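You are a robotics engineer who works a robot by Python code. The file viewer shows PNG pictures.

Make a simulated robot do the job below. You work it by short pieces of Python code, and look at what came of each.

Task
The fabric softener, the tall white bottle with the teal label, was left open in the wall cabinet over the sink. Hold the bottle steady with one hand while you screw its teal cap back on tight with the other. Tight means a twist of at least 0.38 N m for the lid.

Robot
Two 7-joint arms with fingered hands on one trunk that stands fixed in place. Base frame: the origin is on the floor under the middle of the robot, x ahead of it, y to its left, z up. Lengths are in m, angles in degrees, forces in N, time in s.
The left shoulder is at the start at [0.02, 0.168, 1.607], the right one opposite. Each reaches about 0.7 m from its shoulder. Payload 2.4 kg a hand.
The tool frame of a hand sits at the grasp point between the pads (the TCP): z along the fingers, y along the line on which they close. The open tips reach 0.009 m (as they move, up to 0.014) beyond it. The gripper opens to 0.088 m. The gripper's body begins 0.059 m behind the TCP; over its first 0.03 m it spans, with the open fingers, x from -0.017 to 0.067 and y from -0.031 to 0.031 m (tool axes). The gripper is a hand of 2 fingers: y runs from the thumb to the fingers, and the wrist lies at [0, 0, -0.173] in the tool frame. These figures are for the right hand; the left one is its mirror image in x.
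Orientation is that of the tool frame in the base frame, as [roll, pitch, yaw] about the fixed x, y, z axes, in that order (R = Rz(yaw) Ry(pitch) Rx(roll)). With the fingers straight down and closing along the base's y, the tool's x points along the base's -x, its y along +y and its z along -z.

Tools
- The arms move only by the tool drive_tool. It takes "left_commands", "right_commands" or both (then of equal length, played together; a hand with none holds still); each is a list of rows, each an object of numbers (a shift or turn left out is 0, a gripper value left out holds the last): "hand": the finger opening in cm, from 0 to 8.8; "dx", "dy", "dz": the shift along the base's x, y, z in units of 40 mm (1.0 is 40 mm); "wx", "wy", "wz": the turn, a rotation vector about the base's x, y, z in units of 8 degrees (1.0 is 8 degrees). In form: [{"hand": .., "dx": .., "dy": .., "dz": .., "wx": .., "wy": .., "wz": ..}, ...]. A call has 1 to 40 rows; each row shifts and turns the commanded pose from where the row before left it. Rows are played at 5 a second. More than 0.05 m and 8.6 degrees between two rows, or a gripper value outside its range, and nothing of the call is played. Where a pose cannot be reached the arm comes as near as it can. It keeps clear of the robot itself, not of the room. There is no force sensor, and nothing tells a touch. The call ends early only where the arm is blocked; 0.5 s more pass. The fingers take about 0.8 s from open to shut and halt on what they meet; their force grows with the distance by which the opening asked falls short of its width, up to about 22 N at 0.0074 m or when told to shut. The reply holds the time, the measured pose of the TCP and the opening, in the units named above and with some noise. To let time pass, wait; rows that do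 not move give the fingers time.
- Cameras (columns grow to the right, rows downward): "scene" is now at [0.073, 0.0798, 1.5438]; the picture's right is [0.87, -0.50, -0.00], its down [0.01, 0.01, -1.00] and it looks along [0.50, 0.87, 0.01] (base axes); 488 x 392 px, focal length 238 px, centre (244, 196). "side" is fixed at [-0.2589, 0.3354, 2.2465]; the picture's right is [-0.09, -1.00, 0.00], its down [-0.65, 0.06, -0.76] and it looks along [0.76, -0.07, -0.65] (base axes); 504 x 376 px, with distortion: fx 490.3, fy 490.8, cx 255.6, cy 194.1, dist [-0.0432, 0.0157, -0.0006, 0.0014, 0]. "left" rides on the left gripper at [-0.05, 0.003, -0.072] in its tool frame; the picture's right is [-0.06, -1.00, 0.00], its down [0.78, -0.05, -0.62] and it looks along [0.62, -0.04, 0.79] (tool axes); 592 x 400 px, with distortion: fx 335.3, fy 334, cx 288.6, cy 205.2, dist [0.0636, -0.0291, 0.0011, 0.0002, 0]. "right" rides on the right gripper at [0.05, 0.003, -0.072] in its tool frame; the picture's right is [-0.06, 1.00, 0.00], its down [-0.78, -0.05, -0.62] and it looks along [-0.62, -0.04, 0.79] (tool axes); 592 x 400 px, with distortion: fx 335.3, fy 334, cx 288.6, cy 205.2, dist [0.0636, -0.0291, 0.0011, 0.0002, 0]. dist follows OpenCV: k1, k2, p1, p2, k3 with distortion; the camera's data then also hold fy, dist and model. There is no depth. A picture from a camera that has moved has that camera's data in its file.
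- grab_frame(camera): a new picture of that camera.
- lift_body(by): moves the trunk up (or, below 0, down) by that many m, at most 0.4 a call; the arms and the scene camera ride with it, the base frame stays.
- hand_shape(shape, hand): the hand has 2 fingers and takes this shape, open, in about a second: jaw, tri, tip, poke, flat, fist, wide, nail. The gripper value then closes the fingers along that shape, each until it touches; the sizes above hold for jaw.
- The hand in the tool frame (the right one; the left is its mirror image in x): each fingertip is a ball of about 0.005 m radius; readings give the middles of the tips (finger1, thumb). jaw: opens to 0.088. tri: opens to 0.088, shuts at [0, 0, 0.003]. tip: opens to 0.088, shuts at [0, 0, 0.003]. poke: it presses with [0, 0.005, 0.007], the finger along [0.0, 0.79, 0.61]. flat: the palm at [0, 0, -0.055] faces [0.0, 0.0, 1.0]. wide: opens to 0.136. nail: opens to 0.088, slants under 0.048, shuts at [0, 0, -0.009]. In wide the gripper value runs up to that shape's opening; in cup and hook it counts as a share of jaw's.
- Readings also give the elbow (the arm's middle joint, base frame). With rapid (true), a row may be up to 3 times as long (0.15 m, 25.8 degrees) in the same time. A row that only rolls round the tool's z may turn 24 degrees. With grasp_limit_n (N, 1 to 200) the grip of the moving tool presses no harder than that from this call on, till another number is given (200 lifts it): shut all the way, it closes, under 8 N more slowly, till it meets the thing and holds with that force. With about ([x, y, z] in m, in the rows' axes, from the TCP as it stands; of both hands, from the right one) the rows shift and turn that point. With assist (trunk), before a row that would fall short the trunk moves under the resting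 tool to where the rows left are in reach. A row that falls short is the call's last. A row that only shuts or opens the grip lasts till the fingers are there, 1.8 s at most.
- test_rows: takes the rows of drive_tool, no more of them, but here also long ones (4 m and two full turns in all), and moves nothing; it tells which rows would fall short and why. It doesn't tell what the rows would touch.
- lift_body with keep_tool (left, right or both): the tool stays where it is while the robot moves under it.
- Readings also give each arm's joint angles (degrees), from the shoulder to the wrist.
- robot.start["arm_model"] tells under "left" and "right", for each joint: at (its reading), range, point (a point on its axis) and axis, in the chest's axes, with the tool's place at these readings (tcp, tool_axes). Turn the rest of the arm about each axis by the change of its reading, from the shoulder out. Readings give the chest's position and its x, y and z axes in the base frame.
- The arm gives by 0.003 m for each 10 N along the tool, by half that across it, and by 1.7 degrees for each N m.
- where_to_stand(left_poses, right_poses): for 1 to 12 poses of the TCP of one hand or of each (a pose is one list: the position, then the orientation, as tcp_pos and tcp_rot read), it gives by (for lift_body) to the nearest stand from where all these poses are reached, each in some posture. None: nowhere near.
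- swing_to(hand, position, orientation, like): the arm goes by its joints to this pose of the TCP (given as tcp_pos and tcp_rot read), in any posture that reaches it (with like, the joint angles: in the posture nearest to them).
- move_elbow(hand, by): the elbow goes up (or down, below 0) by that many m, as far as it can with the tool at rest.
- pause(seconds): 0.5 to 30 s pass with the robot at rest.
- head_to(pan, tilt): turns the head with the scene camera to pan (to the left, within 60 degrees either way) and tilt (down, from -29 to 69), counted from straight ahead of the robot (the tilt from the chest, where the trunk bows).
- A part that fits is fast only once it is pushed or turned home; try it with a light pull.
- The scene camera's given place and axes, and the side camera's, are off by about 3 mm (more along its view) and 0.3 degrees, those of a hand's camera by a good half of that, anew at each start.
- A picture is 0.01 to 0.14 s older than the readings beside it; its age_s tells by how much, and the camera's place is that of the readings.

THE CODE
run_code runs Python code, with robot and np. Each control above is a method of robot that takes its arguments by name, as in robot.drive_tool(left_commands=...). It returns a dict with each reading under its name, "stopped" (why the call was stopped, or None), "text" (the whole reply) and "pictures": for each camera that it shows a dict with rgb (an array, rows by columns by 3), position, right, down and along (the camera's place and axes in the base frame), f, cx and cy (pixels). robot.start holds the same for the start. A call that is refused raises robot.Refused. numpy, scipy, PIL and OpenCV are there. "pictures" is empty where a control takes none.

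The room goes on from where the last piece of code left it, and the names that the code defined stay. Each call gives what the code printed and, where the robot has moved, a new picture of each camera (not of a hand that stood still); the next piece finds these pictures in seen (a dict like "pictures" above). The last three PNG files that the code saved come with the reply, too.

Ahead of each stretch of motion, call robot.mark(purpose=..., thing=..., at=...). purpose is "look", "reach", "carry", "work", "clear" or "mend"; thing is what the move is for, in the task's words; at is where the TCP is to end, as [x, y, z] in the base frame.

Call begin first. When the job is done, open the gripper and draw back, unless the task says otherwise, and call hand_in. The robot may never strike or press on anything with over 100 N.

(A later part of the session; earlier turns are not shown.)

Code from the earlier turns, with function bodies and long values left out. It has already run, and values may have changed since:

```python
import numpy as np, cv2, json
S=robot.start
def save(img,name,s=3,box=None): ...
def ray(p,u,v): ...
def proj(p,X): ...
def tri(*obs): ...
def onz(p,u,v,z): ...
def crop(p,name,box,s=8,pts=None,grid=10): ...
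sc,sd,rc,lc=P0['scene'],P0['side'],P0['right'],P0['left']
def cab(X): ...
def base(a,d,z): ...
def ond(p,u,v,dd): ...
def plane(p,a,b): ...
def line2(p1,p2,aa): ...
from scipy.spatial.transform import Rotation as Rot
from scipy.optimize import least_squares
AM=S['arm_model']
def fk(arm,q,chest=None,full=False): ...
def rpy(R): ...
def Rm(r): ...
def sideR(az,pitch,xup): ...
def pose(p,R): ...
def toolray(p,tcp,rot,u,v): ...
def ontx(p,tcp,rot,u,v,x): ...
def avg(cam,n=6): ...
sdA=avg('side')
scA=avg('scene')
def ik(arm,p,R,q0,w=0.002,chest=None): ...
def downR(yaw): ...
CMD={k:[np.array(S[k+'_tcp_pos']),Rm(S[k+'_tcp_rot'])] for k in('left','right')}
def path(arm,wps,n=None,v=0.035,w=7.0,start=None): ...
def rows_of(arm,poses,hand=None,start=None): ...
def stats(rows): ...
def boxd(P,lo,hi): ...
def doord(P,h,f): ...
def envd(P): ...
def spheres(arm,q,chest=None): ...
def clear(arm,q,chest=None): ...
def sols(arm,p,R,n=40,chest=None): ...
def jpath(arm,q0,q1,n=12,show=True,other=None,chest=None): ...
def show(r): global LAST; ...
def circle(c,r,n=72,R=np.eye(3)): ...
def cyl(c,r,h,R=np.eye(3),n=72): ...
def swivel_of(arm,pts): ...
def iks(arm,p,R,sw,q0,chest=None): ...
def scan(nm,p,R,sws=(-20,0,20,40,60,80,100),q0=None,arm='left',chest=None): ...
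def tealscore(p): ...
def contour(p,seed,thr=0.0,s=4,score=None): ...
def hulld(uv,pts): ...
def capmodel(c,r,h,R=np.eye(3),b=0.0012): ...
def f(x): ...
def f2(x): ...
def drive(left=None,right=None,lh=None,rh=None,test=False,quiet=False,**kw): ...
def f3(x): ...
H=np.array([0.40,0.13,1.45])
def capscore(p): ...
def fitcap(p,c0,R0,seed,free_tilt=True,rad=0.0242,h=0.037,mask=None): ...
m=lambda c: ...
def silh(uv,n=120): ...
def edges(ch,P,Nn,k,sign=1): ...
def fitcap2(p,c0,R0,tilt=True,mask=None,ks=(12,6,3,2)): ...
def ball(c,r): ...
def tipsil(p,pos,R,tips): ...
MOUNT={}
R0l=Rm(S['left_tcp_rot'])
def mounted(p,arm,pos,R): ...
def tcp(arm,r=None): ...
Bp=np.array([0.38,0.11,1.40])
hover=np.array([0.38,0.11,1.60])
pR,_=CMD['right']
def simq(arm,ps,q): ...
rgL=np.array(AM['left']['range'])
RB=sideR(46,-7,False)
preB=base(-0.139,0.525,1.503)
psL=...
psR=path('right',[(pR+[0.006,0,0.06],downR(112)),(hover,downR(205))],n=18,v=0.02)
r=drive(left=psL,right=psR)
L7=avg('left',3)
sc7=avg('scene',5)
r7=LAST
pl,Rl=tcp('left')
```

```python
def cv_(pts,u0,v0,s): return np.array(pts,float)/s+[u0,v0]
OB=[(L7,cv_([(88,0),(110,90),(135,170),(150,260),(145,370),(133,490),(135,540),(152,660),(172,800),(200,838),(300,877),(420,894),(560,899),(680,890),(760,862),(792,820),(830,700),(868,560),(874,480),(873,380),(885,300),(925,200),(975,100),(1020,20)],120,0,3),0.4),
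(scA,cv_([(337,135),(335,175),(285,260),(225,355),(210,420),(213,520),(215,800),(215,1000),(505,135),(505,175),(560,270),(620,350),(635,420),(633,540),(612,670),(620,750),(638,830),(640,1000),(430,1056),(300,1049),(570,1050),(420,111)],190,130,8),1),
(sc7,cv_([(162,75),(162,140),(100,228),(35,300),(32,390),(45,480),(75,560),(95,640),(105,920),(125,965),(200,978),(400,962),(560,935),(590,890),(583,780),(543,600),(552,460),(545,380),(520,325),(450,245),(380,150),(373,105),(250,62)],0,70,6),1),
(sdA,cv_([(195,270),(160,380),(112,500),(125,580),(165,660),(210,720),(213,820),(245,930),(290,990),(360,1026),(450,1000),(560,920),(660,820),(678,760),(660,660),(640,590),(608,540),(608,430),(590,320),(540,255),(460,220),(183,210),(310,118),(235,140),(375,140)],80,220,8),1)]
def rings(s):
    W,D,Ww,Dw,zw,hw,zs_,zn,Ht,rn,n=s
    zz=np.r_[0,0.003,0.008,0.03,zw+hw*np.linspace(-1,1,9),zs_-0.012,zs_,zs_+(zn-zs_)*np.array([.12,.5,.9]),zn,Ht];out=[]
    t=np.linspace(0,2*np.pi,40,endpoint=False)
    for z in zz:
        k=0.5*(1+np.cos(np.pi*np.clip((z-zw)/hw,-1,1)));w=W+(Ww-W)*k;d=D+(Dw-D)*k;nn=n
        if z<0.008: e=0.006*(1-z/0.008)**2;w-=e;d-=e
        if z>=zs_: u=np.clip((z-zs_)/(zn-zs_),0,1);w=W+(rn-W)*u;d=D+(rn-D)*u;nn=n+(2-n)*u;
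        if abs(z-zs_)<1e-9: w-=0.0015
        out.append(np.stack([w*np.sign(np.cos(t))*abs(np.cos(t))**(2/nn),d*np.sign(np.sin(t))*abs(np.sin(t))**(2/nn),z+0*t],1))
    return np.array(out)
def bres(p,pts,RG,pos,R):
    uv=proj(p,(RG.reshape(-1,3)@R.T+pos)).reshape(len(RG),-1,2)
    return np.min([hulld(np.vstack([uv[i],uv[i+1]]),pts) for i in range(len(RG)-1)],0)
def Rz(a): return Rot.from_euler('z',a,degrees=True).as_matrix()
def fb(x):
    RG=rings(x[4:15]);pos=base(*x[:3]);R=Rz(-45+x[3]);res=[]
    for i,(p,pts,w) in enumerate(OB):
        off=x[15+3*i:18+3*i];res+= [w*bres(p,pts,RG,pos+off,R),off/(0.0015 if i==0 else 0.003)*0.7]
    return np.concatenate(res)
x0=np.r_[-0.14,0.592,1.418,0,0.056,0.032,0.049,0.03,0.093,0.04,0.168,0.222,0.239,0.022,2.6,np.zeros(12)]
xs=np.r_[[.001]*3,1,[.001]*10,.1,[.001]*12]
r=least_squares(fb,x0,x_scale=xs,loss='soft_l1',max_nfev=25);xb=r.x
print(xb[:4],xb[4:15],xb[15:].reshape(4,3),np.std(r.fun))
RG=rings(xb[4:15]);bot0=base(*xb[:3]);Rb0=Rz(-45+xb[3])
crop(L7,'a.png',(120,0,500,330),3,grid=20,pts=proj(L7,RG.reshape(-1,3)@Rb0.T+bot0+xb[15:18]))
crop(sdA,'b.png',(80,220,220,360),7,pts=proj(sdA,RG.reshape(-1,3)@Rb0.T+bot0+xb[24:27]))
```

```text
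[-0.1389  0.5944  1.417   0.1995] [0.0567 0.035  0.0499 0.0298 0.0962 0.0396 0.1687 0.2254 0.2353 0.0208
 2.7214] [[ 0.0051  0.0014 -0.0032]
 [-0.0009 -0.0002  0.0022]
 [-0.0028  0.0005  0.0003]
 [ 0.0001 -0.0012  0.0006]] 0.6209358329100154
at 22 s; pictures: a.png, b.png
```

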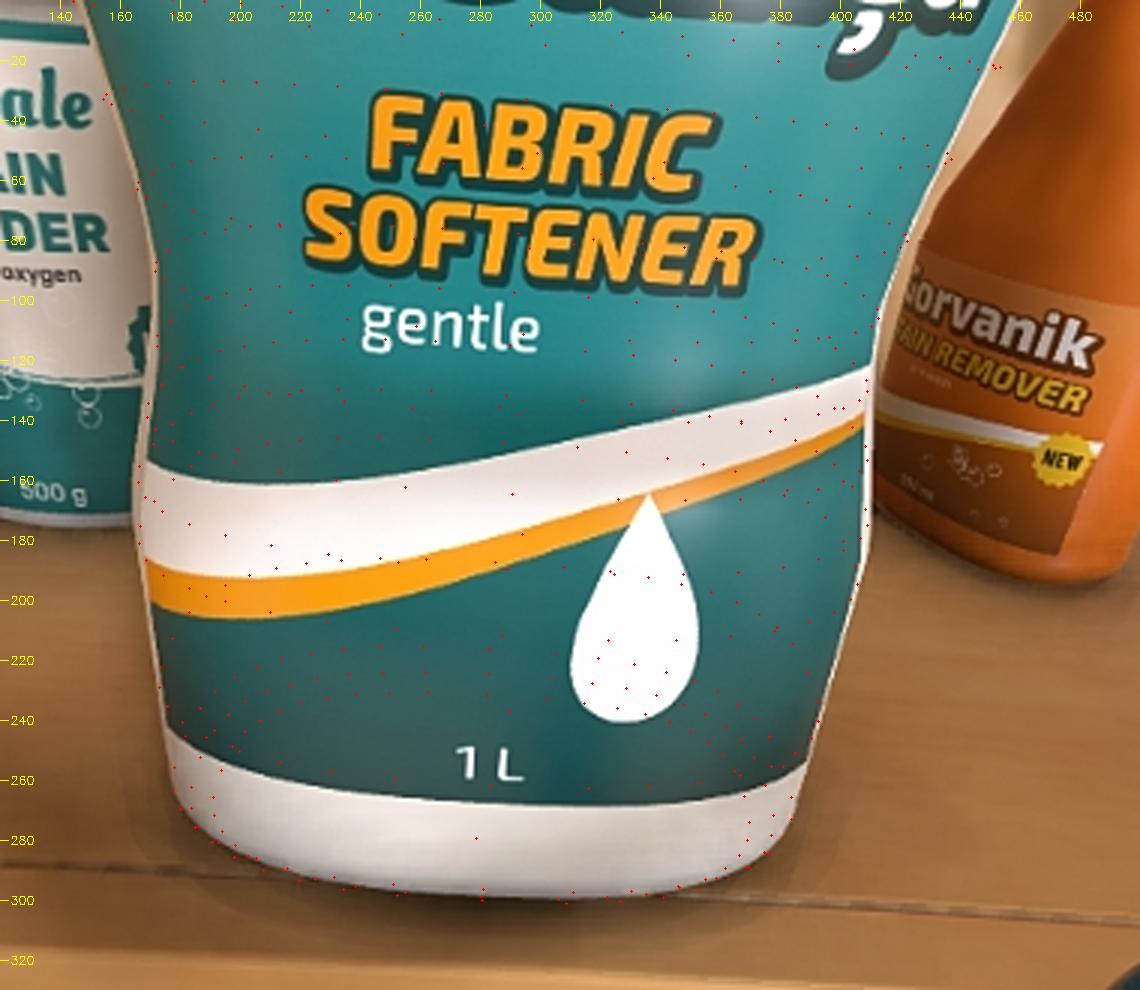

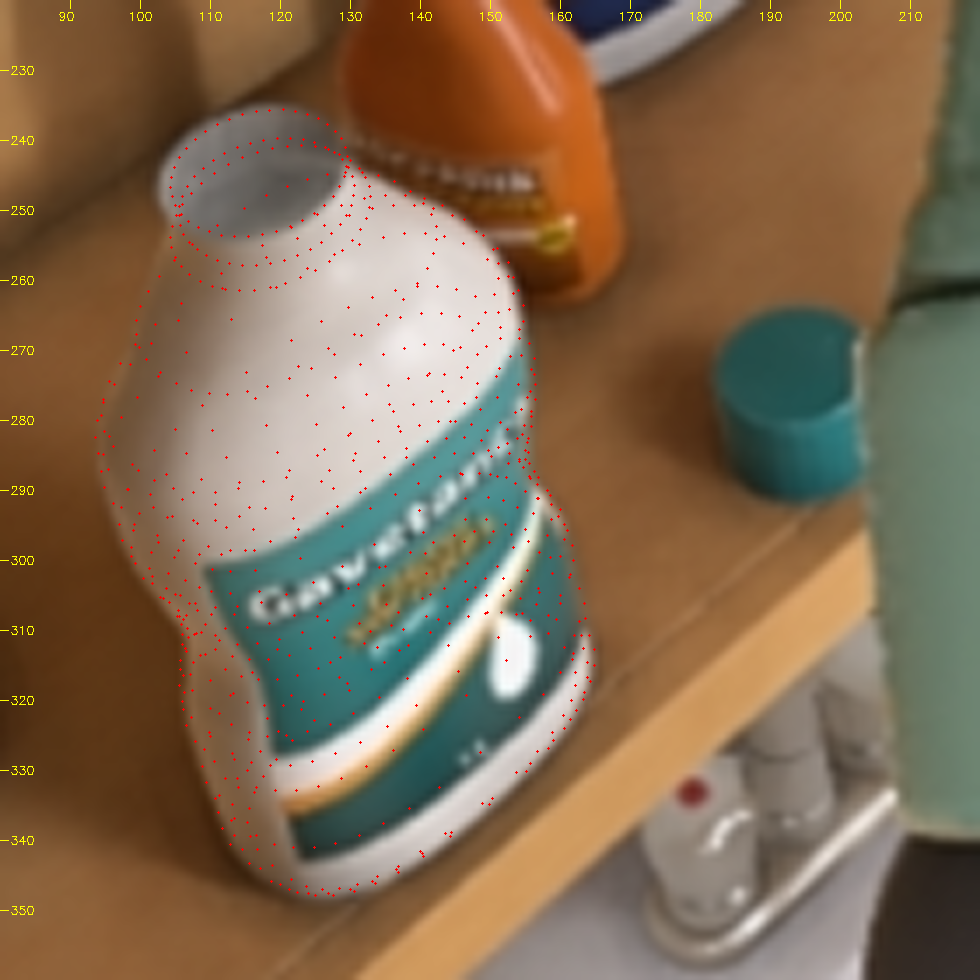

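```python
RB=sideR(45.5,-8,False)
gB=base(-0.1385,0.595,1.532)
ps=path('left',[(base(-0.1385,0.56,1.522),RB),(gB,RB)],v=0.018)
Q,em=simq('left',ps,LAST['left_joint angles']);print(Q[-1].round(0),em)
drive(left=ps,test=True)
robot.mark(purpose='reach',thing='fabric softener bottle',at=[float(x) for x in gB])
r=drive(left=ps,lh=np.linspace(13.6,12.6,len(ps)));print(r['left_fingertips'])
sd8=avg('side',4);sc8=avg('scene',4);L8=avg('left',3)
pl,Rl=tcp('left')
crop(sd8,'a.png',(70,220,220,376),7,pts=proj(sd8,[pl+Rl@np.array(t) for t in r['left_fingertips']]))
crop(sc8,'b.png',(0,70,120,245),6,pts=proj(sc8,[pl+Rl@np.array(t) for t in r['left_fingertips']]))
```

```text
[ -7. 117. -42. 120. 159.  82.  58.] 8.268941311646093e-06
{'left_commands': (7, np.float64(0.016592780507196495), np.float64(0.465138369090317))}
every row is in reach
left fingertips at the last pose, as now bent (base frame): [[0.263, 0.56, 1.53], [0.365, 0.457, 1.53]]
t 24.1 stopped None
left cab [-0.138   0.5958  1.5315] err mm [ 0.9  0.2 -0.5] rot err [-0.22  0.06  0.19] w 0.1255 [-5.4, 116.5, -42.4, 120.9, 159.0, 82.4, 56.9]
right cab [0.191  0.3427 1.5997] err mm [-2.6 -2.7 -0.3] rot err [ 0.19  0.53 -0.2 ] w 0.0422 [114.8, -5.7, -89.4, 60.5, -66.9, 100.1, -46.3]
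chest [0.0047, 0.0027, 1.6064]
[[0.0004, 0.0628, -0.0039], [-0.0002, -0.0627, -0.0053]]
at 24 s; pictures: scene, left, side, a.png, b.png
```

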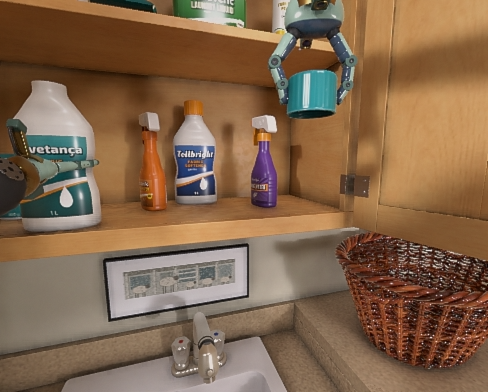

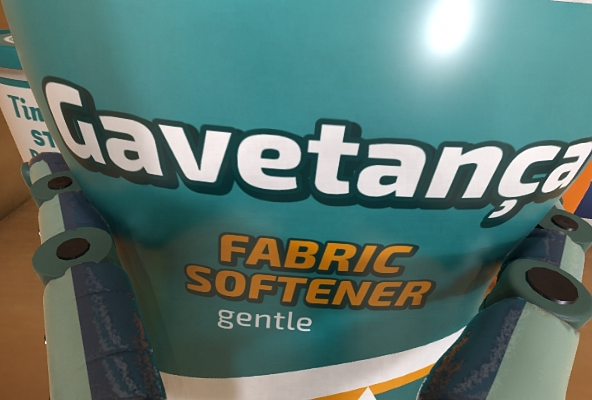

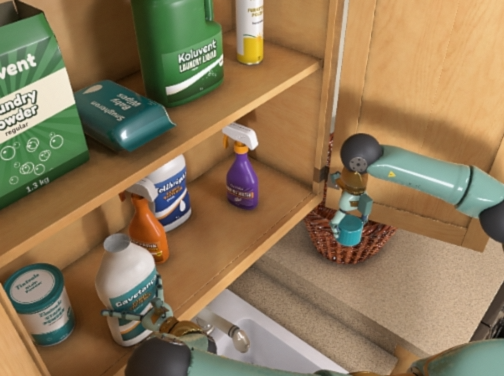

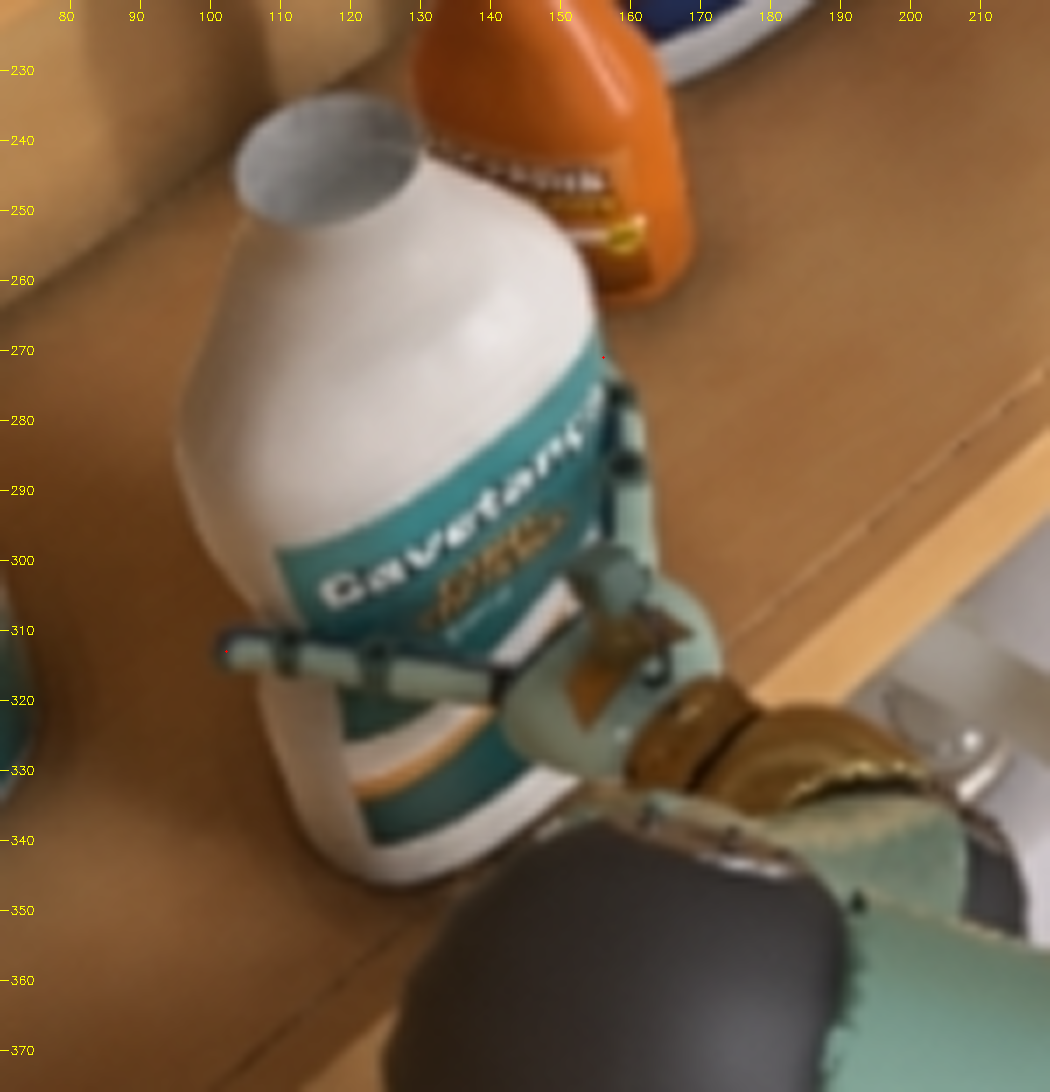

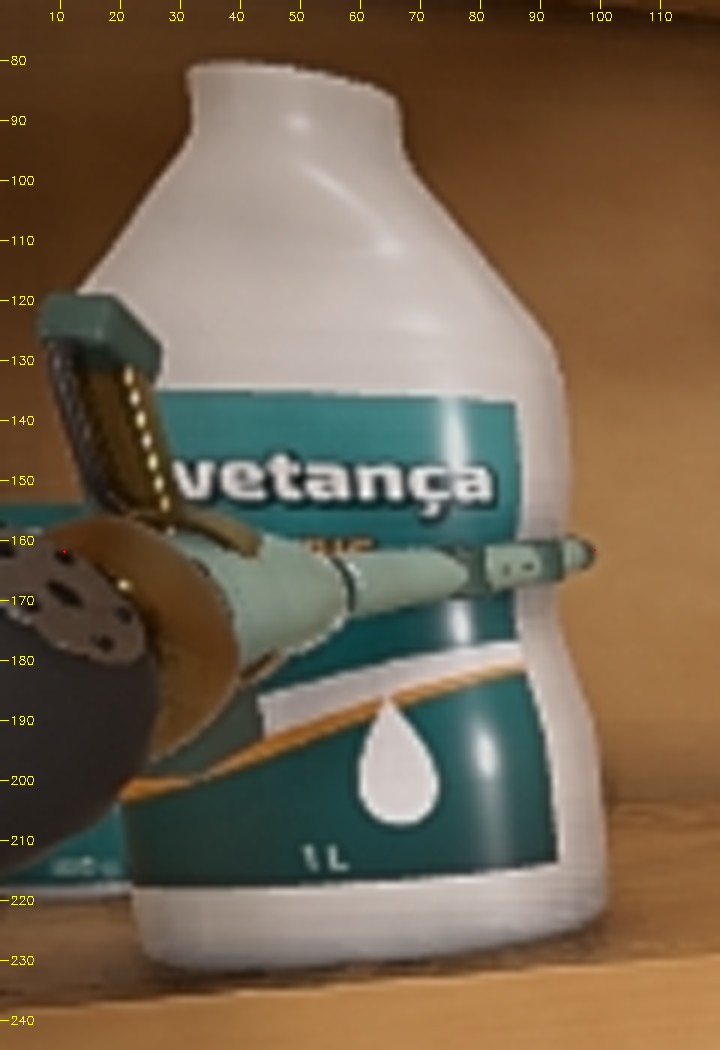

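```python
print([ontx(L8,LAST['left_tcp_pos'],LAST['left_tcp_rot'],u,v,-0.008)[1:].round(4) for u,v in [(71,247),(551,283),(60,183),(565,222)]],Rl.T@(L8['position']-pl))
OB8=[(sc8,cv_([(188,75),(192,140),(130,222),(85,280),(135,915),(152,965),(230,977),(420,960),(580,932),(606,890),(601,780),(562,620),(572,460),(565,380),(540,325),(470,245),(404,150),(398,105),(270,63)],0,70,6),xb[21:24]),
(sd8,cv_([(243,225),(208,330),(175,440),(190,520),(225,580),(262,720),(290,810),(335,862),(400,885),(470,865),(540,810),(597,330),(580,260),(530,205),(460,178),(235,172),(345,93),(280,112),(400,112)],70,220,7),xb[24:27])]
def fpose(x,OBS):
    R=Rz(-45+x[3])@Rot.from_rotvec(np.radians([x[4],x[5],0])).as_matrix()
    return np.concatenate([bres(p,pts,RG,base(*x[:3])+off,R) for p,pts,off in OBS])
r=least_squares(lambda x:fpose(x,OB8),np.r_[xb[:4],0,0],x_scale=[.001]*3+[1]*3,loss='soft_l1');print(r.x,np.std(r.fun))
OB7=[(OB[2][0],OB[2][1],xb[21:24]),(OB[3][0],OB[3][1],xb[24:27])]
r0=least_squares(lambda x:fpose(x,OB7),np.r_[xb[:4],0,0],x_scale=[.001]*3+[1]*3,loss='soft_l1');print(r0.x,np.std(r0.fun))
crop(L8,'a.png',(0,0,592,400),2,grid=50,pts=tipsil(L8,pl,Rl,LAST['left_fingertips']))
```

```text
[array([ 0.0368, -0.031 ]), array([-0.0413, -0.0341]), array([ 0.0475, -0.0136]), array([-0.0541, -0.0179])] [-0.0498  0.004  -0.0704]
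[-0.136   0.5975  1.4169  3.4808 -0.0815 -0.0009] 0.7447877282542114
[-0.1389  0.5938  1.4171  0.1843 -0.2556 -0.0345] 0.5830514796472734
at 24 s; pictures: a.png
```

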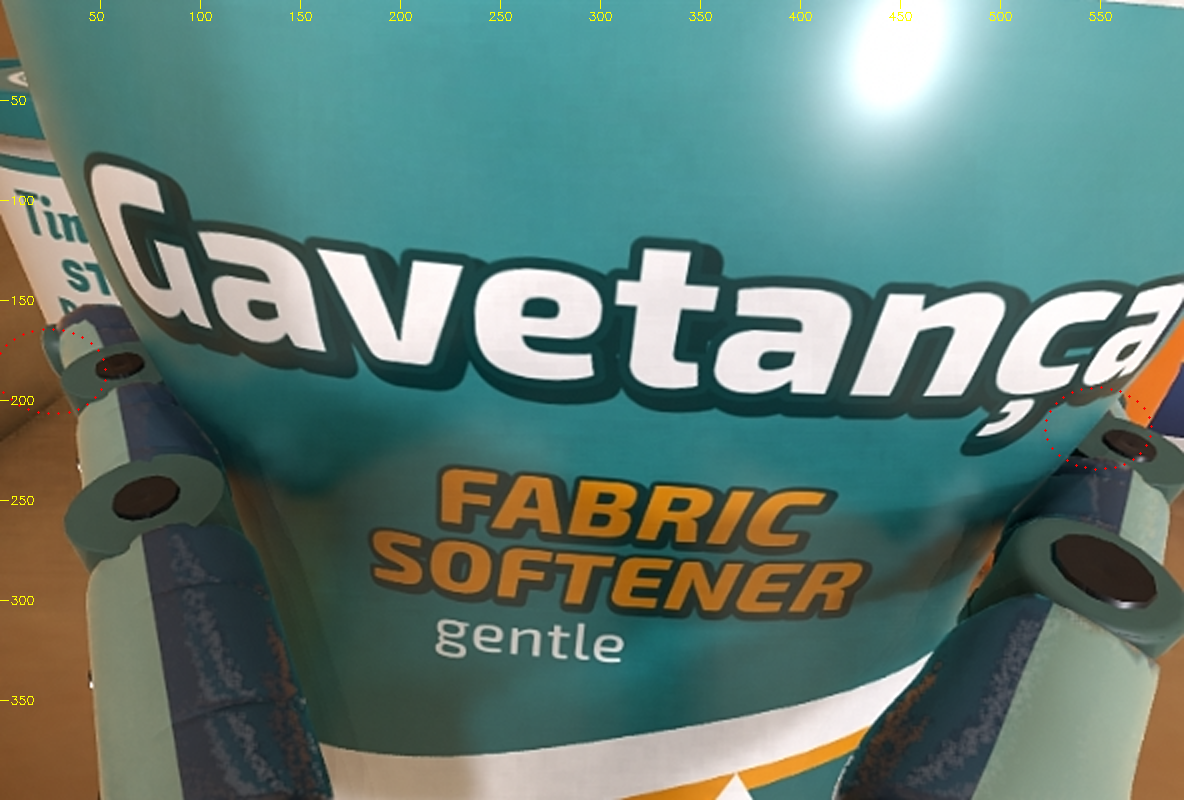

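```python
bx=np.array([-0.136,0.5975,1.417,3.4]);botp=base(*bx[:3]);botR=Rz(-45+bx[3])
print('orange head',cab(tri((scA,318,160),(sdA,150,183))[0]), [cab(tri((scA,u1,v1),(sc7,u2,v2))[0]) for (u1,v1,u2,v2) in []])
qn=np.array(LAST['left_joint angles']);print('swivel now',swivel_of('left',fk('left',qn,full=True)[2]))
def scan2(nm,p,R,q0,arm='left',step=-20,n=13):
    print(nm);q,e=ik(arm,p,R,q0);s0=swivel_of(arm,fk(arm,q,full=True)[2]);print(' ik',q.round(0),round(e,1),round(s0))
    rg=np.array(AM[arm]['range'])
    for s in list(range(160,-60,-20)):
        q,e=iks(arm,p,R,s,q);print('  ',s,q.round(0),'' if e<.1 else round(e,1),'margin',round(np.minimum(q-rg[:,0],rg[:,1]-q).min()),clear(arm,q))
for az in (125,135):
    scan2('end %d'%az,botp+[0,0,0.104],sideR(az,0,False),qn)
crop(sdA,'a.png',(100,140,200,280),7)
```

```text
orange head [0.017  0.6938 1.6355] []
swivel now 141.1289180216644
end 125
 ik [ 42.  37.  -7.  68. 114. 115. -21.] 0.0 32
   160 [ 115.   36. -174.   68.  259.  107.   46.]  margin -95 ('bottle', -0.01, 8)
   140 [ 111.   46. -155.   68.  241.  118.   41.]  margin -77 ('bottle', -0.01, 8)
   120 [ 101.   55. -130.   68.  220.  127.   33.]  margin -56 ('bottle', -0.01, 8)
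   100 [ 83.  59. -98.  68. 195. 132.  20.]  margin -31 ('bottle', -0.01, 8)
   80 [ 63.  57. -64.  68. 168. 132.   4.]  margin -17 ('bottle', -0.01, 8)
   60 [ 49.  50. -36.  68. 143. 128. -10.]  margin -13 ('bottle', -0.01, 8)
   40 [ 42.  41. -14.  68. 122. 119. -19.]  margin -4 ('bottle', -0.01, 8)
   20 [ 41.  30.   3.  68. 103. 108. -24.]  margin 7 ('bottle', -0.01, 8)
   0 [ 44.  20.  19.  68.  87.  97. -25.]  margin 18 ('bottle', -0.01, 8)
   -20 [ 49.  10.  35.  68.  70.  86. -23.]  margin 29 ('bottle', -0.01, 8)
   -40 [ 56.   2.  51.  68.  53.  76. -17.]  margin 25 ('bottle', -0.01, 8)
end 135
 ik [ 50.  31.  -0.  52. 103. 115. -17.] 0.0 20
   160 [ 106.   36. -169.   52.  262.  112.   38.]  margin -98 ('bottle', -0.009, 12)
   140 [ 103.   43. -149.   52.  243.  121.   35.]  margin -79 ('bottle', -0.009, 12)
   120 [  94.   49. -125.   52.  222.  128.   29.]  margin -58 ('bottle', -0.009, 12)
   100 [ 82.  52. -97.  52. 197. 133.  18.]  margin -33 ('bottle', -0.009, 12)
   80 [ 68.  51. -68.  52. 171. 133.   6.]  margin -18 ('bottle', -0.009, 12)
   60 [ 58.  46. -42.  52. 145. 130.  -5.]  margin -15 ('bottle', -0.009, 12)
   40 [ 52.  39. -20.  52. 123. 123. -13.]  margin -8 ('bottle', -0.009, 12)
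   20 [ 50.  31.  -1.  52. 103. 115. -17.]  margin 0 ('bottle', -0.009, 12)
   0 [ 52.  23.  17.  52.  85. 106. -18.]  margin 9 ('bottle', -0.009, 12)
   -20 [ 56.  15.  34.  52.  68.  97. -15.]  margin 18 ('bottle', -0.009, 12)
   -40 [ 61.   9.  51.  52.  50.  90. -11.]  margin 25 ('bottle', -0.009, 12)
at 24 s; pictures: a.png
```

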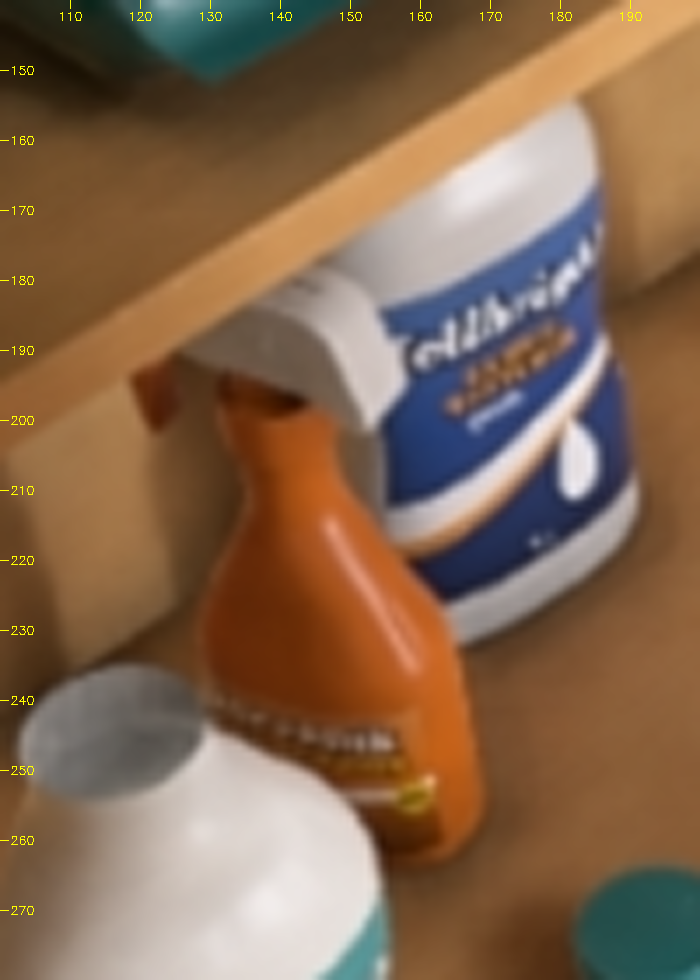

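```python
from scipy.spatial import cKDTree
def dense(RG):
    out=[]
    for i in range(len(RG)-1):
        m=max(2,int((RG[i+1,0,2]-RG[i,0,2])/0.002)+1)
        for t in np.linspace(0,1,m):
            ring=RG[i]*(1-t)+RG[i+1]*t;nx=np.roll(ring,-1,0)
            out+=[ring*(1-u)+nx*u for u in np.linspace(0,1,6,endpoint=False)]
    return np.vstack(out)
BT=cKDTree(dense(RG))
def bsd(P,pos,R):
    Q=(P-pos)@R;d,i=BT.query(Q);S_=BT.data[i]
    inside=(np.linalg.norm(Q[:,:2],axis=1)<np.linalg.norm(S_[:,:2],axis=1))&(Q[:,2]>0)&(Q[:,2]<0.235)
    return np.where(inside,-d,d)
FJ=dict(jaw=[(0.017,-0.057),(0.040,-0.032),(0.047,-0.012),(0.0495,0.003)],wide=[(0.017,-0.057),(0.044,-0.035),(0.058,-0.021),(0.0712,-0.011)])
def handpts(shape):
    F=np.array(FJ[shape]);pts=[];rad=[]
    for s in(1,-1):
        for i in range(3):
            for t in np.linspace(0,1,5): y,z=F[i]*(1-t)+F[i+1]*t;pts.append((0,s*y,z));rad.append(0.006)
    for y in(-.014,0,.014): pts.append((0,y,-0.072));rad.append(0.017)
    pts.append((-0.053,0,-0.076));rad.append(0.013);pts.append((0.028,0,-0.08));rad.append(0.018)
    return np.array(pts),np.array(rad)
def hclear(p,R,shape,pos=None,Rb=None):
    P,rad=handpts(shape);d=bsd(P@R.T+p,botp if pos is None else pos,botR if Rb is None else Rb)-rad;return round(float(d.min()),4),int(d.argmin())
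zg=1.417+0.104
for az in (138,134,130,125):
    R=sideR(az,-3,False);print(az,[(bk,hclear(np.r_[botp[:2],zg]-bk*R[:,2],R,'jaw')) for bk in (0,0.003,0.006,0.01)])
back=(base(-0.125,0.535,1.522),sideR(53,-10,False))
ps1=path('left',[(base(-0.136,0.565,1.527),sideR(47,-9,False)),back],v=0.02)
print([hclear(p,R,'wide')[0] for p,R in ps1],hclear(*back,'jaw'))
Q,em=simq('left',ps1,LAST['left_joint angles']);print(Q[-1].round(0),em)
q=Q[-1]
for s in (120,100,80,60,40,20,0):
    q,e=iks('left',*back,s,q);print(s,q.round(0),fk('left',q,full=True)[2][3].round(3),clear('left',q))
    if s==20:q20=q
REnd=sideR(134,-3,False);gE=np.r_[botp[:2],zg]-0.002*REnd[:,2]
preE=(gE-0.048*sideR(126,-3,False)[:,2],sideR(126,-3,False))
ps2=path('left',[(base(-0.078,0.522,zg),sideR(78,-8,False)),(base(-0.056,0.553,zg),sideR(104,-5,False)),(base(-0.064,0.583,zg),sideR(120,-3,False)),preE],start=back,v=0.02)
ps3=path('left',[(gE,REnd)],start=preE,v=0.012)
Q,em=simq('left',ps2+ps3,q20);print(em)
for (p,R),q in zip(ps2+ps3,Q):
    P,ra=spheres('left',q);e=envd(P)
    print(cab(p).round(3),q.round(0),hclear(p,R,'jaw'),'orange',(e['orange']-ra).min().round(3),'low',(e['low']-ra).min().round(3))
```

```text
138 [(0, (0.0011, 16)), (0.003, (0.003, 17)), (0.006, (0.0048, 17)), (0.01, (0.0077, 17))]
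134 [(0, (-0.0002, 17)), (0.003, (0.0017, 17)), (0.006, (0.0038, 17)), (0.01, (0.0065, 18))]
130 [(0, (-0.0013, 17)), (0.003, (0.0005, 17)), (0.006, (0.0027, 17)), (0.01, (0.0054, 18))]
125 [(0, (-0.0025, 17)), (0.003, (-0.0004, 17)), (0.006, (0.0016, 18)), (0.01, (0.004, 18))]
[0.0061, 0.0141, 0.0281, 0.0411, 0.0496, 0.0525] (0.0299, 29)
[ -7. 110. -39. 133. 161. 103.  46.] 2.2996983486234463e-05
120 [ 27. 102. -65. 133. 154.  98.  34.] [0.016 0.437 1.642] ('bottle', 0.012, 11)
100 [ 105.  106. -132.  133.  146.   88.   18.] [-0.026  0.434  1.575] ('bottle', 0.012, 11)
80 [ 134.  120. -150.  133.  142.   77.    2.] [-0.051  0.409  1.505] ('bottle', 0.012, 11)
60 [ 148.  135. -152.  133.  140.   65.  -13.] [-0.055  0.367  1.438] ('bottle', 0.012, 11)
40 [ 159.  151. -149.  133.  142.   53.  -30.] [-0.039  0.313  1.384] ('bottle', 0.012, 11)
20 [ 170.  165. -143.  133.  150.   43.  -51.] [-0.004  0.252  1.349] ('bottle', 0.012, 11)
0 [ 181.  179. -136.  133.  165.   35.  -79.] [0.046 0.192 1.337] ('bottle', 0.012, 11)
199.01917559046112
[-0.122  0.533  1.522] [ 155.  147. -147.  134.  146.   56.  -28.] (0.0319, 29) orange 0.141 low 0.101
[-0.113  0.529  1.522] [ 156.  147. -147.  136.  147.   59.  -31.] (0.0375, 29) orange 0.144 low 0.105
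[-0.099  0.525  1.521] [ 158.  147. -147.  138.  149.   64.  -35.] (0.0446, 29) orange 0.147 low 0.111
[-0.088  0.523  1.521] [ 160.  147. -147.  139.  150.   69.  -39.] (0.0497, 29) orange 0.149 low 0.115
[-0.078  0.522  1.521] [ 162.  147. -147.  139.  150.   73.  -41.] (0.0521, 29) orange 0.151 low 0.118
[-0.071  0.525  1.521] [ 165.  147. -147.  139.  150.   76.  -43.] (0.0523, 29) orange 0.151 low 0.119
[-0.063  0.532  1.521] [ 168.  147. -147.  137.  150.   79.  -45.] (0.0507, 29) orange 0.148 low 0.121
[-0.058  0.542  1.521] [ 170.  147. -147.  135.  148.   80.  -45.] (0.0486, 29) orange 0.147 low 0.119
[-0.056  0.553  1.521] [ 170.  147. -147.  133.  145.   81.  -44.] (0.0454, 29) orange 0.151 low 0.115
[-0.057  0.565  1.521] [ 170.  147. -147.  131.  142.   81.  -42.] (0.04, 29) orange 0.157 low 0.11
[-0.061  0.578  1.521] [ 170.  147. -147.  128.  139.   82.  -40.] (0.0347, 29) orange 0.164 low 0.104
[-0.07   0.586  1.52 ] [ 170.  147. -147.  126.  136.   83.  -39.] (0.0274, 29) orange 0.175 low 0.098
[-0.082  0.589  1.519] [ 170.  145. -147.  124.  135.   86.  -38.] (0.0191, 29) orange 0.184 low 0.097
[-0.087  0.59   1.518] [ 170.  144. -147.  124.  135.   88.  -37.] (0.0164, 29) orange 0.187 low 0.097
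[-0.089  0.59   1.518] [ 170.  144. -147.  124.  136.   89.  -37.] (0.0155, 29) orange 0.189 low 0.098
[-0.095  0.591  1.519] [ 170.  142. -147.  123.  137.   92.  -36.] (0.0128, 29) orange 0.193 low 0.1
[-0.105  0.593  1.519] [ 170.  139. -147.  121.  138.   96.  -35.] (0.0105, 28) orange 0.2 low 0.103
[-0.115  0.595  1.52 ] [ 170.  136. -147.  120.  139.  100.  -34.] (0.0092, 23) orange 0.205 low 0.105
[-0.126  0.596  1.52 ] [ 170.  134. -147.  118.  140.  102.  -33.] (0.0055, 18) orange 0.202 low 0.107
[-0.132  0.597  1.521] [ 170.  133. -147.  118.  140.  104.  -32.] (0.0021, 17) orange 0.199 low 0.108
[-0.134  0.597  1.521] [ 170.  133. -147.  117.  141.  104.  -32.] (0.001, 17) orange 0.198 low 0.108
at 24 s; pictures: none, as the robot has not moved
```

```python
def full(wps,v=0.022):
    a=path('left',[(base(-0.136,0.562,1.527),sideR(46,-9,False))]+wps+[preE],v=v)
    return a,path('left',[(gE,REnd)],start=preE,v=0.012)
VAR=dict(
 a=[(base(-0.115,0.53,1.52),sideR(53,-10,False)),(base(-0.07,0.52,1.52),sideR(75,-10,False)),(base(-0.05,0.553,zg),sideR(104,-6,False)),(base(-0.062,0.583,zg),sideR(120,-3,False))],
 b=[(base(-0.11,0.525,1.51),sideR(45,-10,False)),(base(-0.03,0.52,1.50),sideR(55,-10,False)),(base(-0.02,0.55,1.51),sideR(85,-8,False)),(base(-0.055,0.58,zg),sideR(115,-3,False))],
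 c=[(base(-0.11,0.525,1.51),sideR(42,-10,False)),(base(0.0,0.52,1.49),sideR(45,-10,False)),(base(0.01,0.55,1.50),sideR(80,-8,False)),(base(-0.05,0.58,zg),sideR(115,-3,False))])
for nm,w in VAR.items():
    a,b=full(w);Q,em=simq('left',a+b,LAST['left_joint angles']);print(nm,len(a),round(em,1))
    for q in Q[::3]: print('    ',q.round(0))
    drive(left=a+b,test=True)
```

```text
a 17 0.0
     [ -5. 116. -43. 121. 158.  83.  57.]
     [ -7. 111. -40. 133. 159. 100.  48.]
     [ 10.  74. -30. 129. 146. 115.   1.]
     [ 21.  44. -20. 111. 122. 115. -26.]
     [ 36.  30. -15.  84. 109. 115. -28.]
     [ 47.  27.  -7.  61. 103. 115. -21.]
     [ 47.  28.  -6.  59. 103. 115. -20.]
     [ 48.  31.  -3.  54. 103. 115. -18.]
{'left_commands': (24, np.float64(0.023904085455001202), np.float64(6.7652))}
every row is in reach
left fingertips at the last pose, as now bent (base frame): [[0.287, 0.476, 1.521], [0.374, 0.556, 1.52]]
b 21 0.0
     [ -5. 117. -43. 121. 158.  83.  57.]
     [ -7. 114. -45. 132. 155.  96.  54.]
     [ -3.  88. -31. 133. 148. 101.  22.]
     [ 16.  63. -36. 125. 139. 107.  -4.]
     [ 29.  48. -34. 107. 131. 115. -17.]
     [ 35.  34. -22.  88. 117. 115. -25.]
     [ 44.  28. -10.  66. 105. 115. -23.]
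     [ 47.  28.  -6.  60. 103. 115. -20.]
     [ 48.  30.  -4.  56. 103. 115. -19.]
     [ 49.  32.  -3.  52. 103. 115. -17.]
{'left_commands': (28, np.float64(0.02625001822170796), np.float64(6.623251097278436))}
every row is in reach
left fingertips at the last pose, as now bent (base frame): [[0.287, 0.476, 1.52], [0.374, 0.556, 1.52]]
c 24 0.0
     [ -5. 117. -43. 121. 158.  83.  57.]
     [ -7. 115. -46. 132. 153.  96.  55.]
     [ -8.  96. -33. 133. 147.  98.  33.]
     [  9.  69. -35. 128. 138.  93.   6.]
     [ 21.  54. -37. 118. 134. 105.  -9.]
     [ 34.  42. -38. 100. 129. 114. -17.]
     [ 38.  31. -23.  84. 116. 115. -24.]
     [ 45.  27.  -9.  65. 105. 115. -22.]
     [ 47.  28.  -6.  60. 103. 115. -20.]
     [ 48.  30.  -4.  56. 103. 115. -19.]
     [ 49.  32.  -3.  52. 103. 115. -17.]
{'left_commands': (31, np.float64(0.027087406047829683), np.float64(6.673494552031941))}
every row is in reach
left fingertips at the last pose, as now bent (base frame): [[0.287, 0.476, 1.521], [0.374, 0.556, 1.521]]
at 24 s; pictures: scene, side
```

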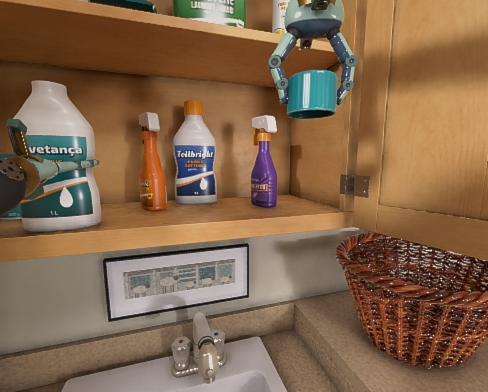

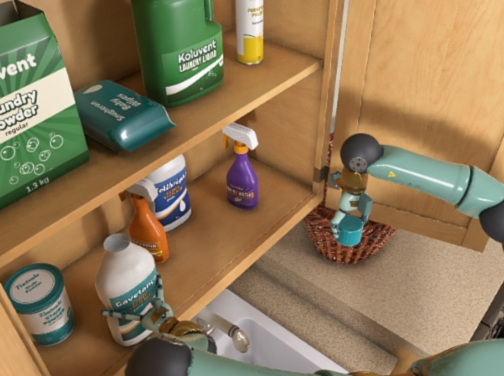

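```python
a=path('left',[(base(-0.136,0.562,1.527),sideR(46,-9,False)),(base(-0.112,0.53,1.52),sideR(53,-10,False)),(base(-0.066,0.52,1.52),sideR(74,-10,False)),(base(-0.046,0.553,zg),sideR(103,-6,False)),(base(-0.06,0.582,zg),sideR(119,-3,False)),preE],v=0.02,w=6)
print(len(a),[hclear(p,R,'wide')[0] for p,R in a],hclear(*preE,'jaw'))
Q,em=simq('left',a,LAST['left_joint angles'])
print(em,[round(float((envd(spheres('left',q)[0])['orange']-spheres('left',q)[1]).min()),3) for q in Q[-8:]],[round(float((envd(spheres('left',q)[0])['low']-spheres('left',q)[1]).min()),3) for q in Q])
drive(left=a,test=True)
robot.mark(purpose='mend',thing='fabric softener bottle',at=[float(x) for x in gE])
lh=np.r_[[13.6]*6,np.linspace(13.6,11.5,len(a)-6)]
r=drive(left=a,lh=lh)
r=robot.hand_shape(shape='jaw',hand='left');show(r);print(r['left_fingertips'],r['left_elbow'])
```

```text
20 [0.0064, 0.0153, 0.0292, 0.0422, 0.0534, 0.061, 0.0693, 0.0777, 0.0848, 0.089, 0.088, 0.0859, 0.0833, 0.0801, 0.0755, 0.0688, 0.0615, 0.0502, 0.0403, 0.037] (0.0164, 29)
0.0001030311848493289 [0.092, 0.081, 0.07, 0.057, 0.046, 0.044, 0.05, 0.05] [0.078, 0.08, 0.085, 0.092, 0.096, 0.096, 0.096, 0.096, 0.095, 0.094, 0.092, 0.085, 0.079, 0.073, 0.067, 0.055, 0.048, 0.045, 0.042, 0.041]
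{'left_commands': (20, np.float64(0.01954617896162828), np.float64(5.52008))}
every row is in reach
left fingertips at the last pose, as now bent (base frame): [[0.31, 0.443, 1.518], [0.407, 0.51, 1.518]]
t 29.5 stopped None
left cab [-0.0872  0.5888  1.519 ] err mm [-1.2 -0.4  0.6] rot err [0.06 0.25 0.2 ] w 0.1197 [45.7, 19.0, 8.9, 62.6, 87.1, 106.2, -22.6]
right cab [0.1913 0.343  1.5996] err mm [-2.2 -2.7 -0.4] rot err [ 0.19  0.53 -0.2 ] w 0.0422 [115.0, -5.9, -89.3, 60.5, -66.8, 100.2, -46.0]
chest [0.0061, 0.0029, 1.6061]
t 30.4 stopped None
left cab [-0.0873  0.5887  1.519 ] err mm [-1.3 -0.4  0.6] rot err [0.06 0.25 0.3 ] w 0.0882 [45.7, 19.0, 8.9, 62.6, 87.1, 106.2, -22.6]
right cab [0.1913 0.343  1.5996] err mm [-2.2 -2.7 -0.4] rot err [ 0.19  0.53 -0.2 ] w 0.0422 [115.0, -5.9, -89.3, 60.5, -66.8, 100.2, -46.0]
chest [0.0061, 0.0029, 1.6061]
[[-0.0003, 0.0471, 0.0048], [0.0003, -0.0499, 0.0028]] [0.2209, 0.2578, 1.4483]
at 30 s; pictures: scene, left, side
```

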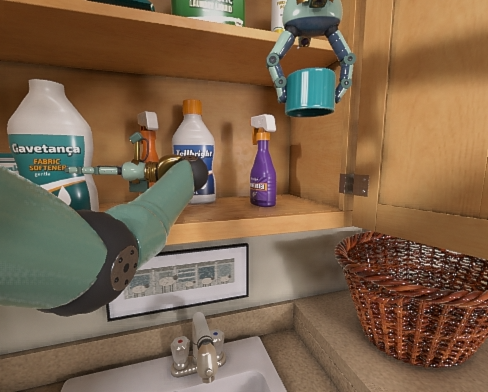

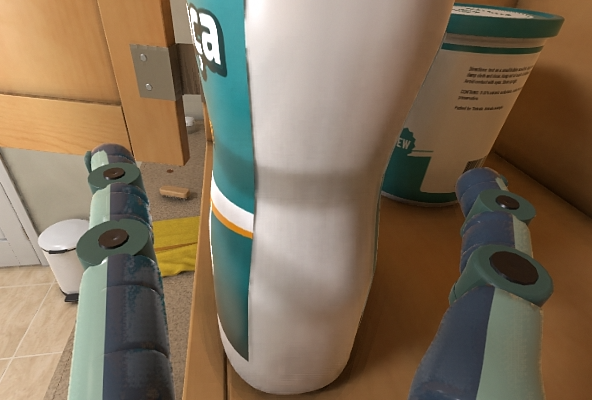

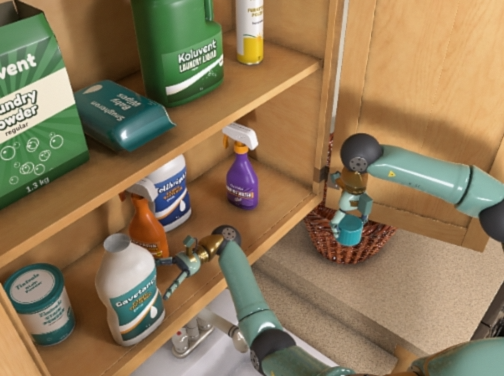

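```python
L9=avg('left',3);sd9=avg('side',4);sc9=avg('scene',4);r9=LAST
pl,Rl=tcp('left');print(Rl.T@(L9['position']-pl))
ax_l=np.mean([[Rl.T@L9[k] for k in('right','down','along')],[R0l.T@lc[k] for k in('right','down','along')]],0)
# calibrate the left camera on the fingertip balls in the start picture
MOUNT['left']=(np.array([-0.05,0.003,-0.072]),ax_l)
p0_=np.array(S['left_tcp_pos'])
obs=np.array([[100.5,166.5],[476,187.5]])
def fm(t):
    MOUNT['left']=(t,ax_l);return (proj(mounted(lc,'left',p0_,R0l),[p0_+R0l@np.array(x) for x in S['left_fingertips']])-obs).ravel()
r=least_squares(fm,np.array([-0.05,0.003,-0.072]),x_scale=.001);print(r.x,r.fun);MOUNT['left']=(r.x,ax_l)
crop(lc,'a.png',(40,120,560,260),2,grid=20,pts=tipsil(mounted(lc,'left',p0_,R0l),p0_,R0l,S['left_fingertips']))
L9m=mounted(L9,'left',pl,Rl)
crop(L9m,'b.png',(0,0,592,400),2,grid=50,pts=np.vstack([proj(L9m,RG.reshape(-1,3)@botR.T+botp),tipsil(L9m,pl,Rl,LAST['left_fingertips'])]))
crop(sd9,'c.png',(70,200,260,376),6,pts=np.vstack([proj(sd9,RG.reshape(-1,3)@botR.T+botp+xb[24:27]),proj(sd9,[pl+Rl@np.array(t) for t in LAST['left_fingertips']])]))
```

```text
[-0.0502  0.0027 -0.0733]
[-0.0496  0.0038 -0.0723] [-0.1133  2.5173  0.1036 -2.636 ]
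at 30 s; pictures: a.png, b.png, c.png
```

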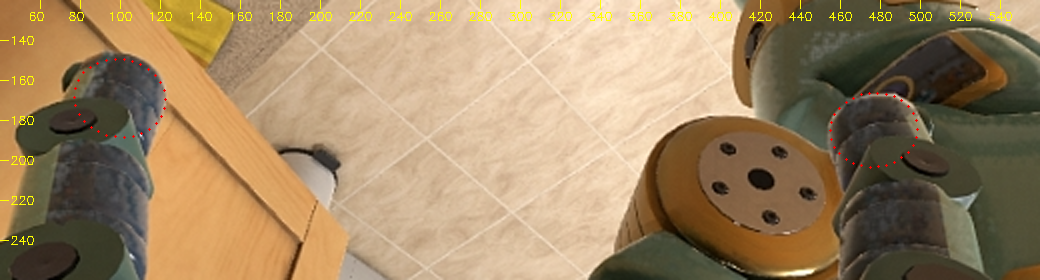

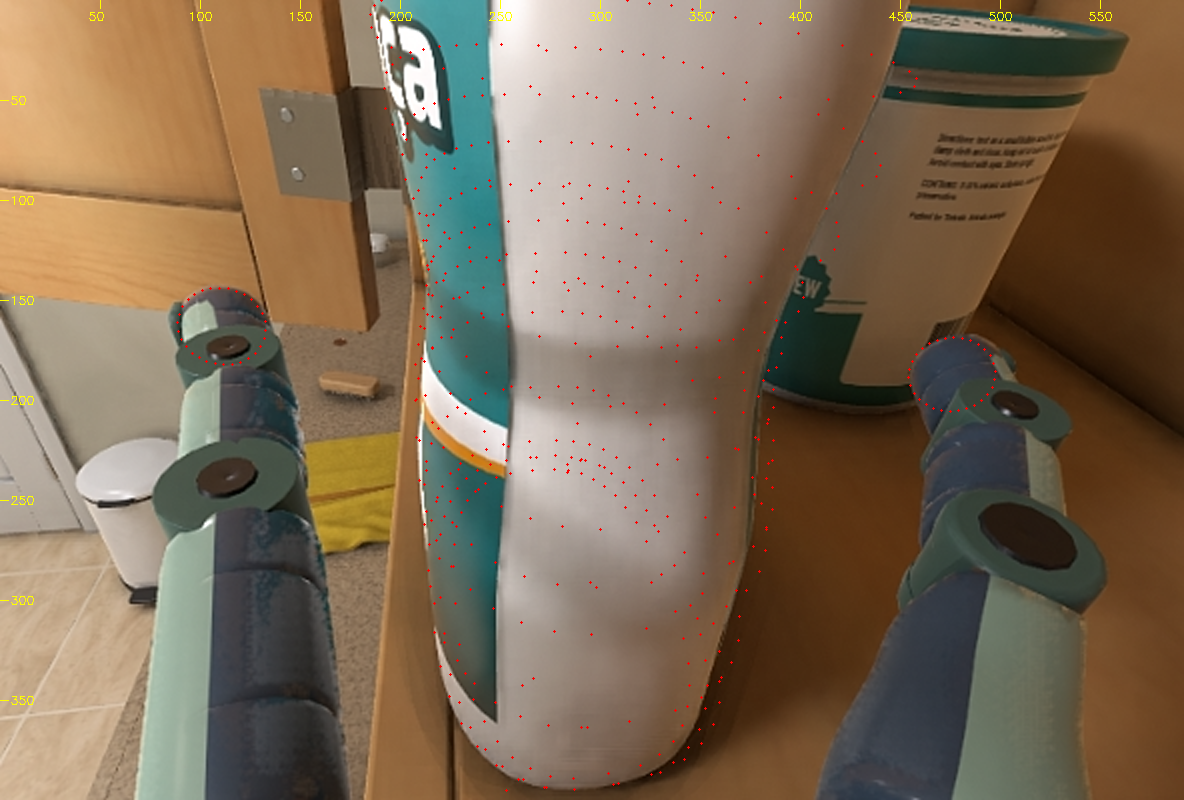

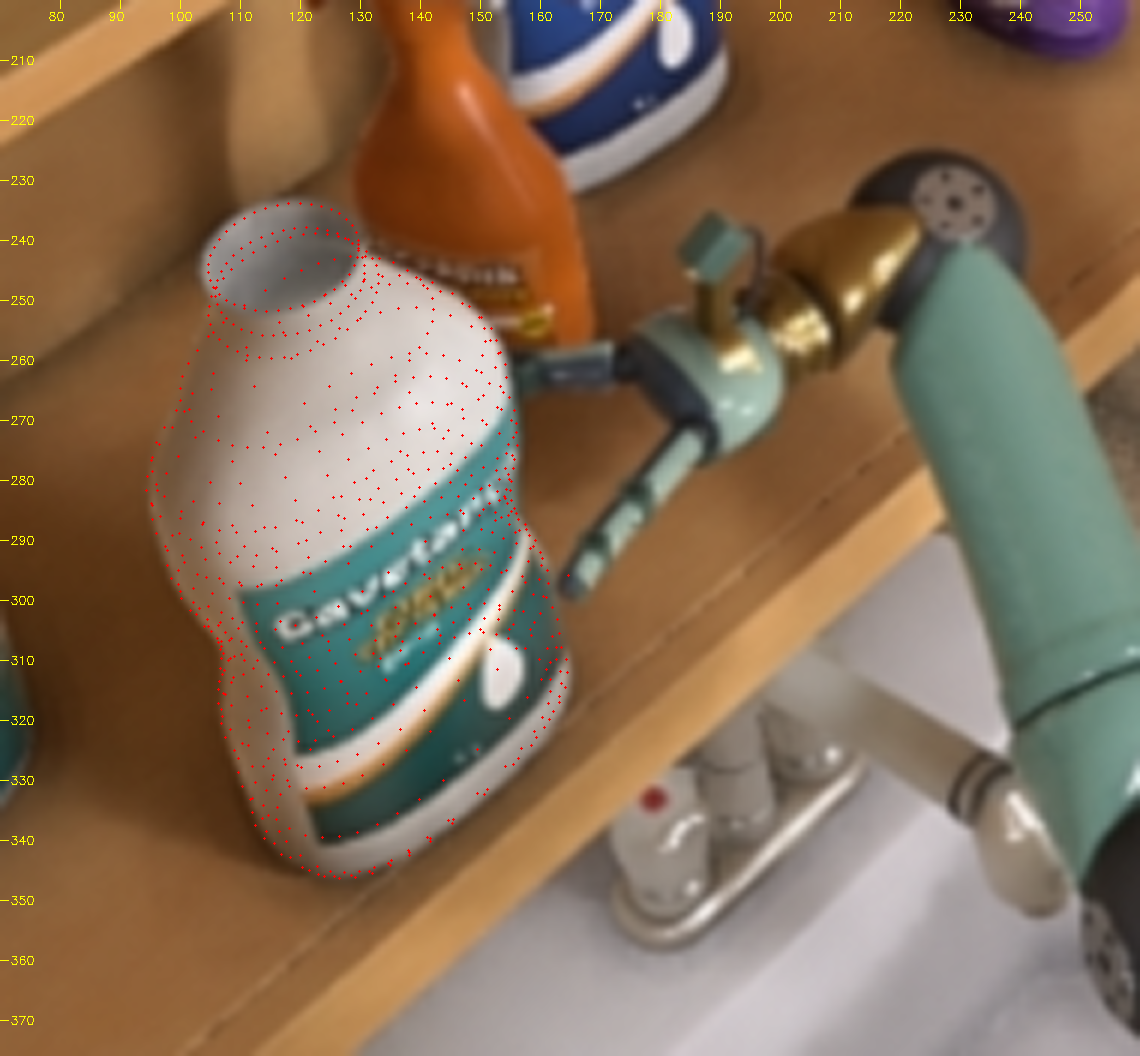

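```python
ptsL9=cv_([(375,0),(400,160),(420,260),(424,330),(419,450),(424,550),(437,660),(470,745),(530,782),(600,788),(660,768),(698,715),(722,630),(750,535),(760,420),(785,310),(840,175),(900,20)],0,0,2)
L7m=mounted(L7,'left',*tcp('left',r7))
def fb2(x):
    RG=rings(x[4:15]);res=[]
    P1,R1=base(*x[:3]),Rz(-45+x[3]);P2,R2=base(x[24],x[25],x[2]),Rz(-45+x[26])
    o=x[15:24].reshape(3,3)
    res=[0.4*bres(L7m,OB[0][1],RG,P1,R1),bres(scA,OB[1][1],RG,P1+o[0],R1),bres(sc7,OB[2][1],RG,P1+o[1],R1),bres(sdA,OB[3][1],RG,P1+o[2],R1),
         bres(sc8,OB8[0][1],RG,P2+o[1],R2),bres(sd8,OB8[1][1],RG,P2+o[2],R2),0.4*bres(L9m,ptsL9,RG,P2,R2),o.ravel()/0.003*.7]
    return np.concatenate(res)
x0=np.r_[xb[:15],np.zeros(9),-0.136,0.5975,3.4];xs=np.r_[[.001]*3,1,[.001]*10,.1,[.001]*11,1]
r=least_squares(fb2,x0,x_scale=xs,loss='soft_l1',max_nfev=20);xb2=r.x
print(xb2[:4],xb2[4:15],xb2[15:24].reshape(3,3),xb2[24:],np.std(r.fun))
RG=rings(xb2[4:15]);BT=cKDTree(dense(RG));botp=base(xb2[24],xb2[25],xb2[2]);botR=Rz(-45+xb2[26]);home=base(*xb2[:3])
print(cab(botp))
```

```text
[-0.1383  0.5959  1.4118 -1.1208] [0.0571 0.0341 0.05   0.031  0.1005 0.0375 0.1671 0.2375 0.2331 0.0126
 2.395 ] [[-0.0041 -0.003   0.0085]
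 [-0.0065 -0.0055  0.0064]
 [-0.0036 -0.0026  0.0098]] [-0.1364  0.5982 -1.6242] 1.7577760378443312
[-0.1364  0.5982  1.4118]
at 30 s; pictures: none, as the robot has not moved
```

```python
def fb3(x):
    s=xb[4:15].copy();s[1]=x[4];s[3]=x[5];RG=rings(s);P2,R2=base(*x[:3]),Rz(-45+x[3])
    return np.r_[0.4*bres(L9m,ptsL9,RG,P2,R2),bres(sc8,OB8[0][1],RG,P2+x[6:9],R2),bres(sd8,OB8[1][1],RG,P2+x[9:12],R2),x[6:]/0.003*.7]
r=least_squares(fb3,np.r_[bx,0.034,0.03,np.zeros(6)],x_scale=np.r_[[.001]*3,1,[.001]*8],loss='soft_l1',max_nfev=25);print(r.x,np.std(r.fun))
shp=xb[4:15].copy();shp[1]=r.x[4];shp[3]=r.x[5];RG=rings(shp);BT=cKDTree(dense(RG));botp=base(*r.x[:3]);botR=Rz(-45+r.x[3]);home=bot0.copy()
crop(L9m,'b.png',(0,0,592,400),2,grid=50,pts=proj(L9m,RG.reshape(-1,3)@botR.T+botp))
```

```text
[-0.1412  0.5975  1.4065  1.8822  0.0344  0.031   0.0004 -0.0048  0.0107
  0.0045 -0.0044  0.0086] 0.8809513300758577
at 30 s; pictures: b.png
```

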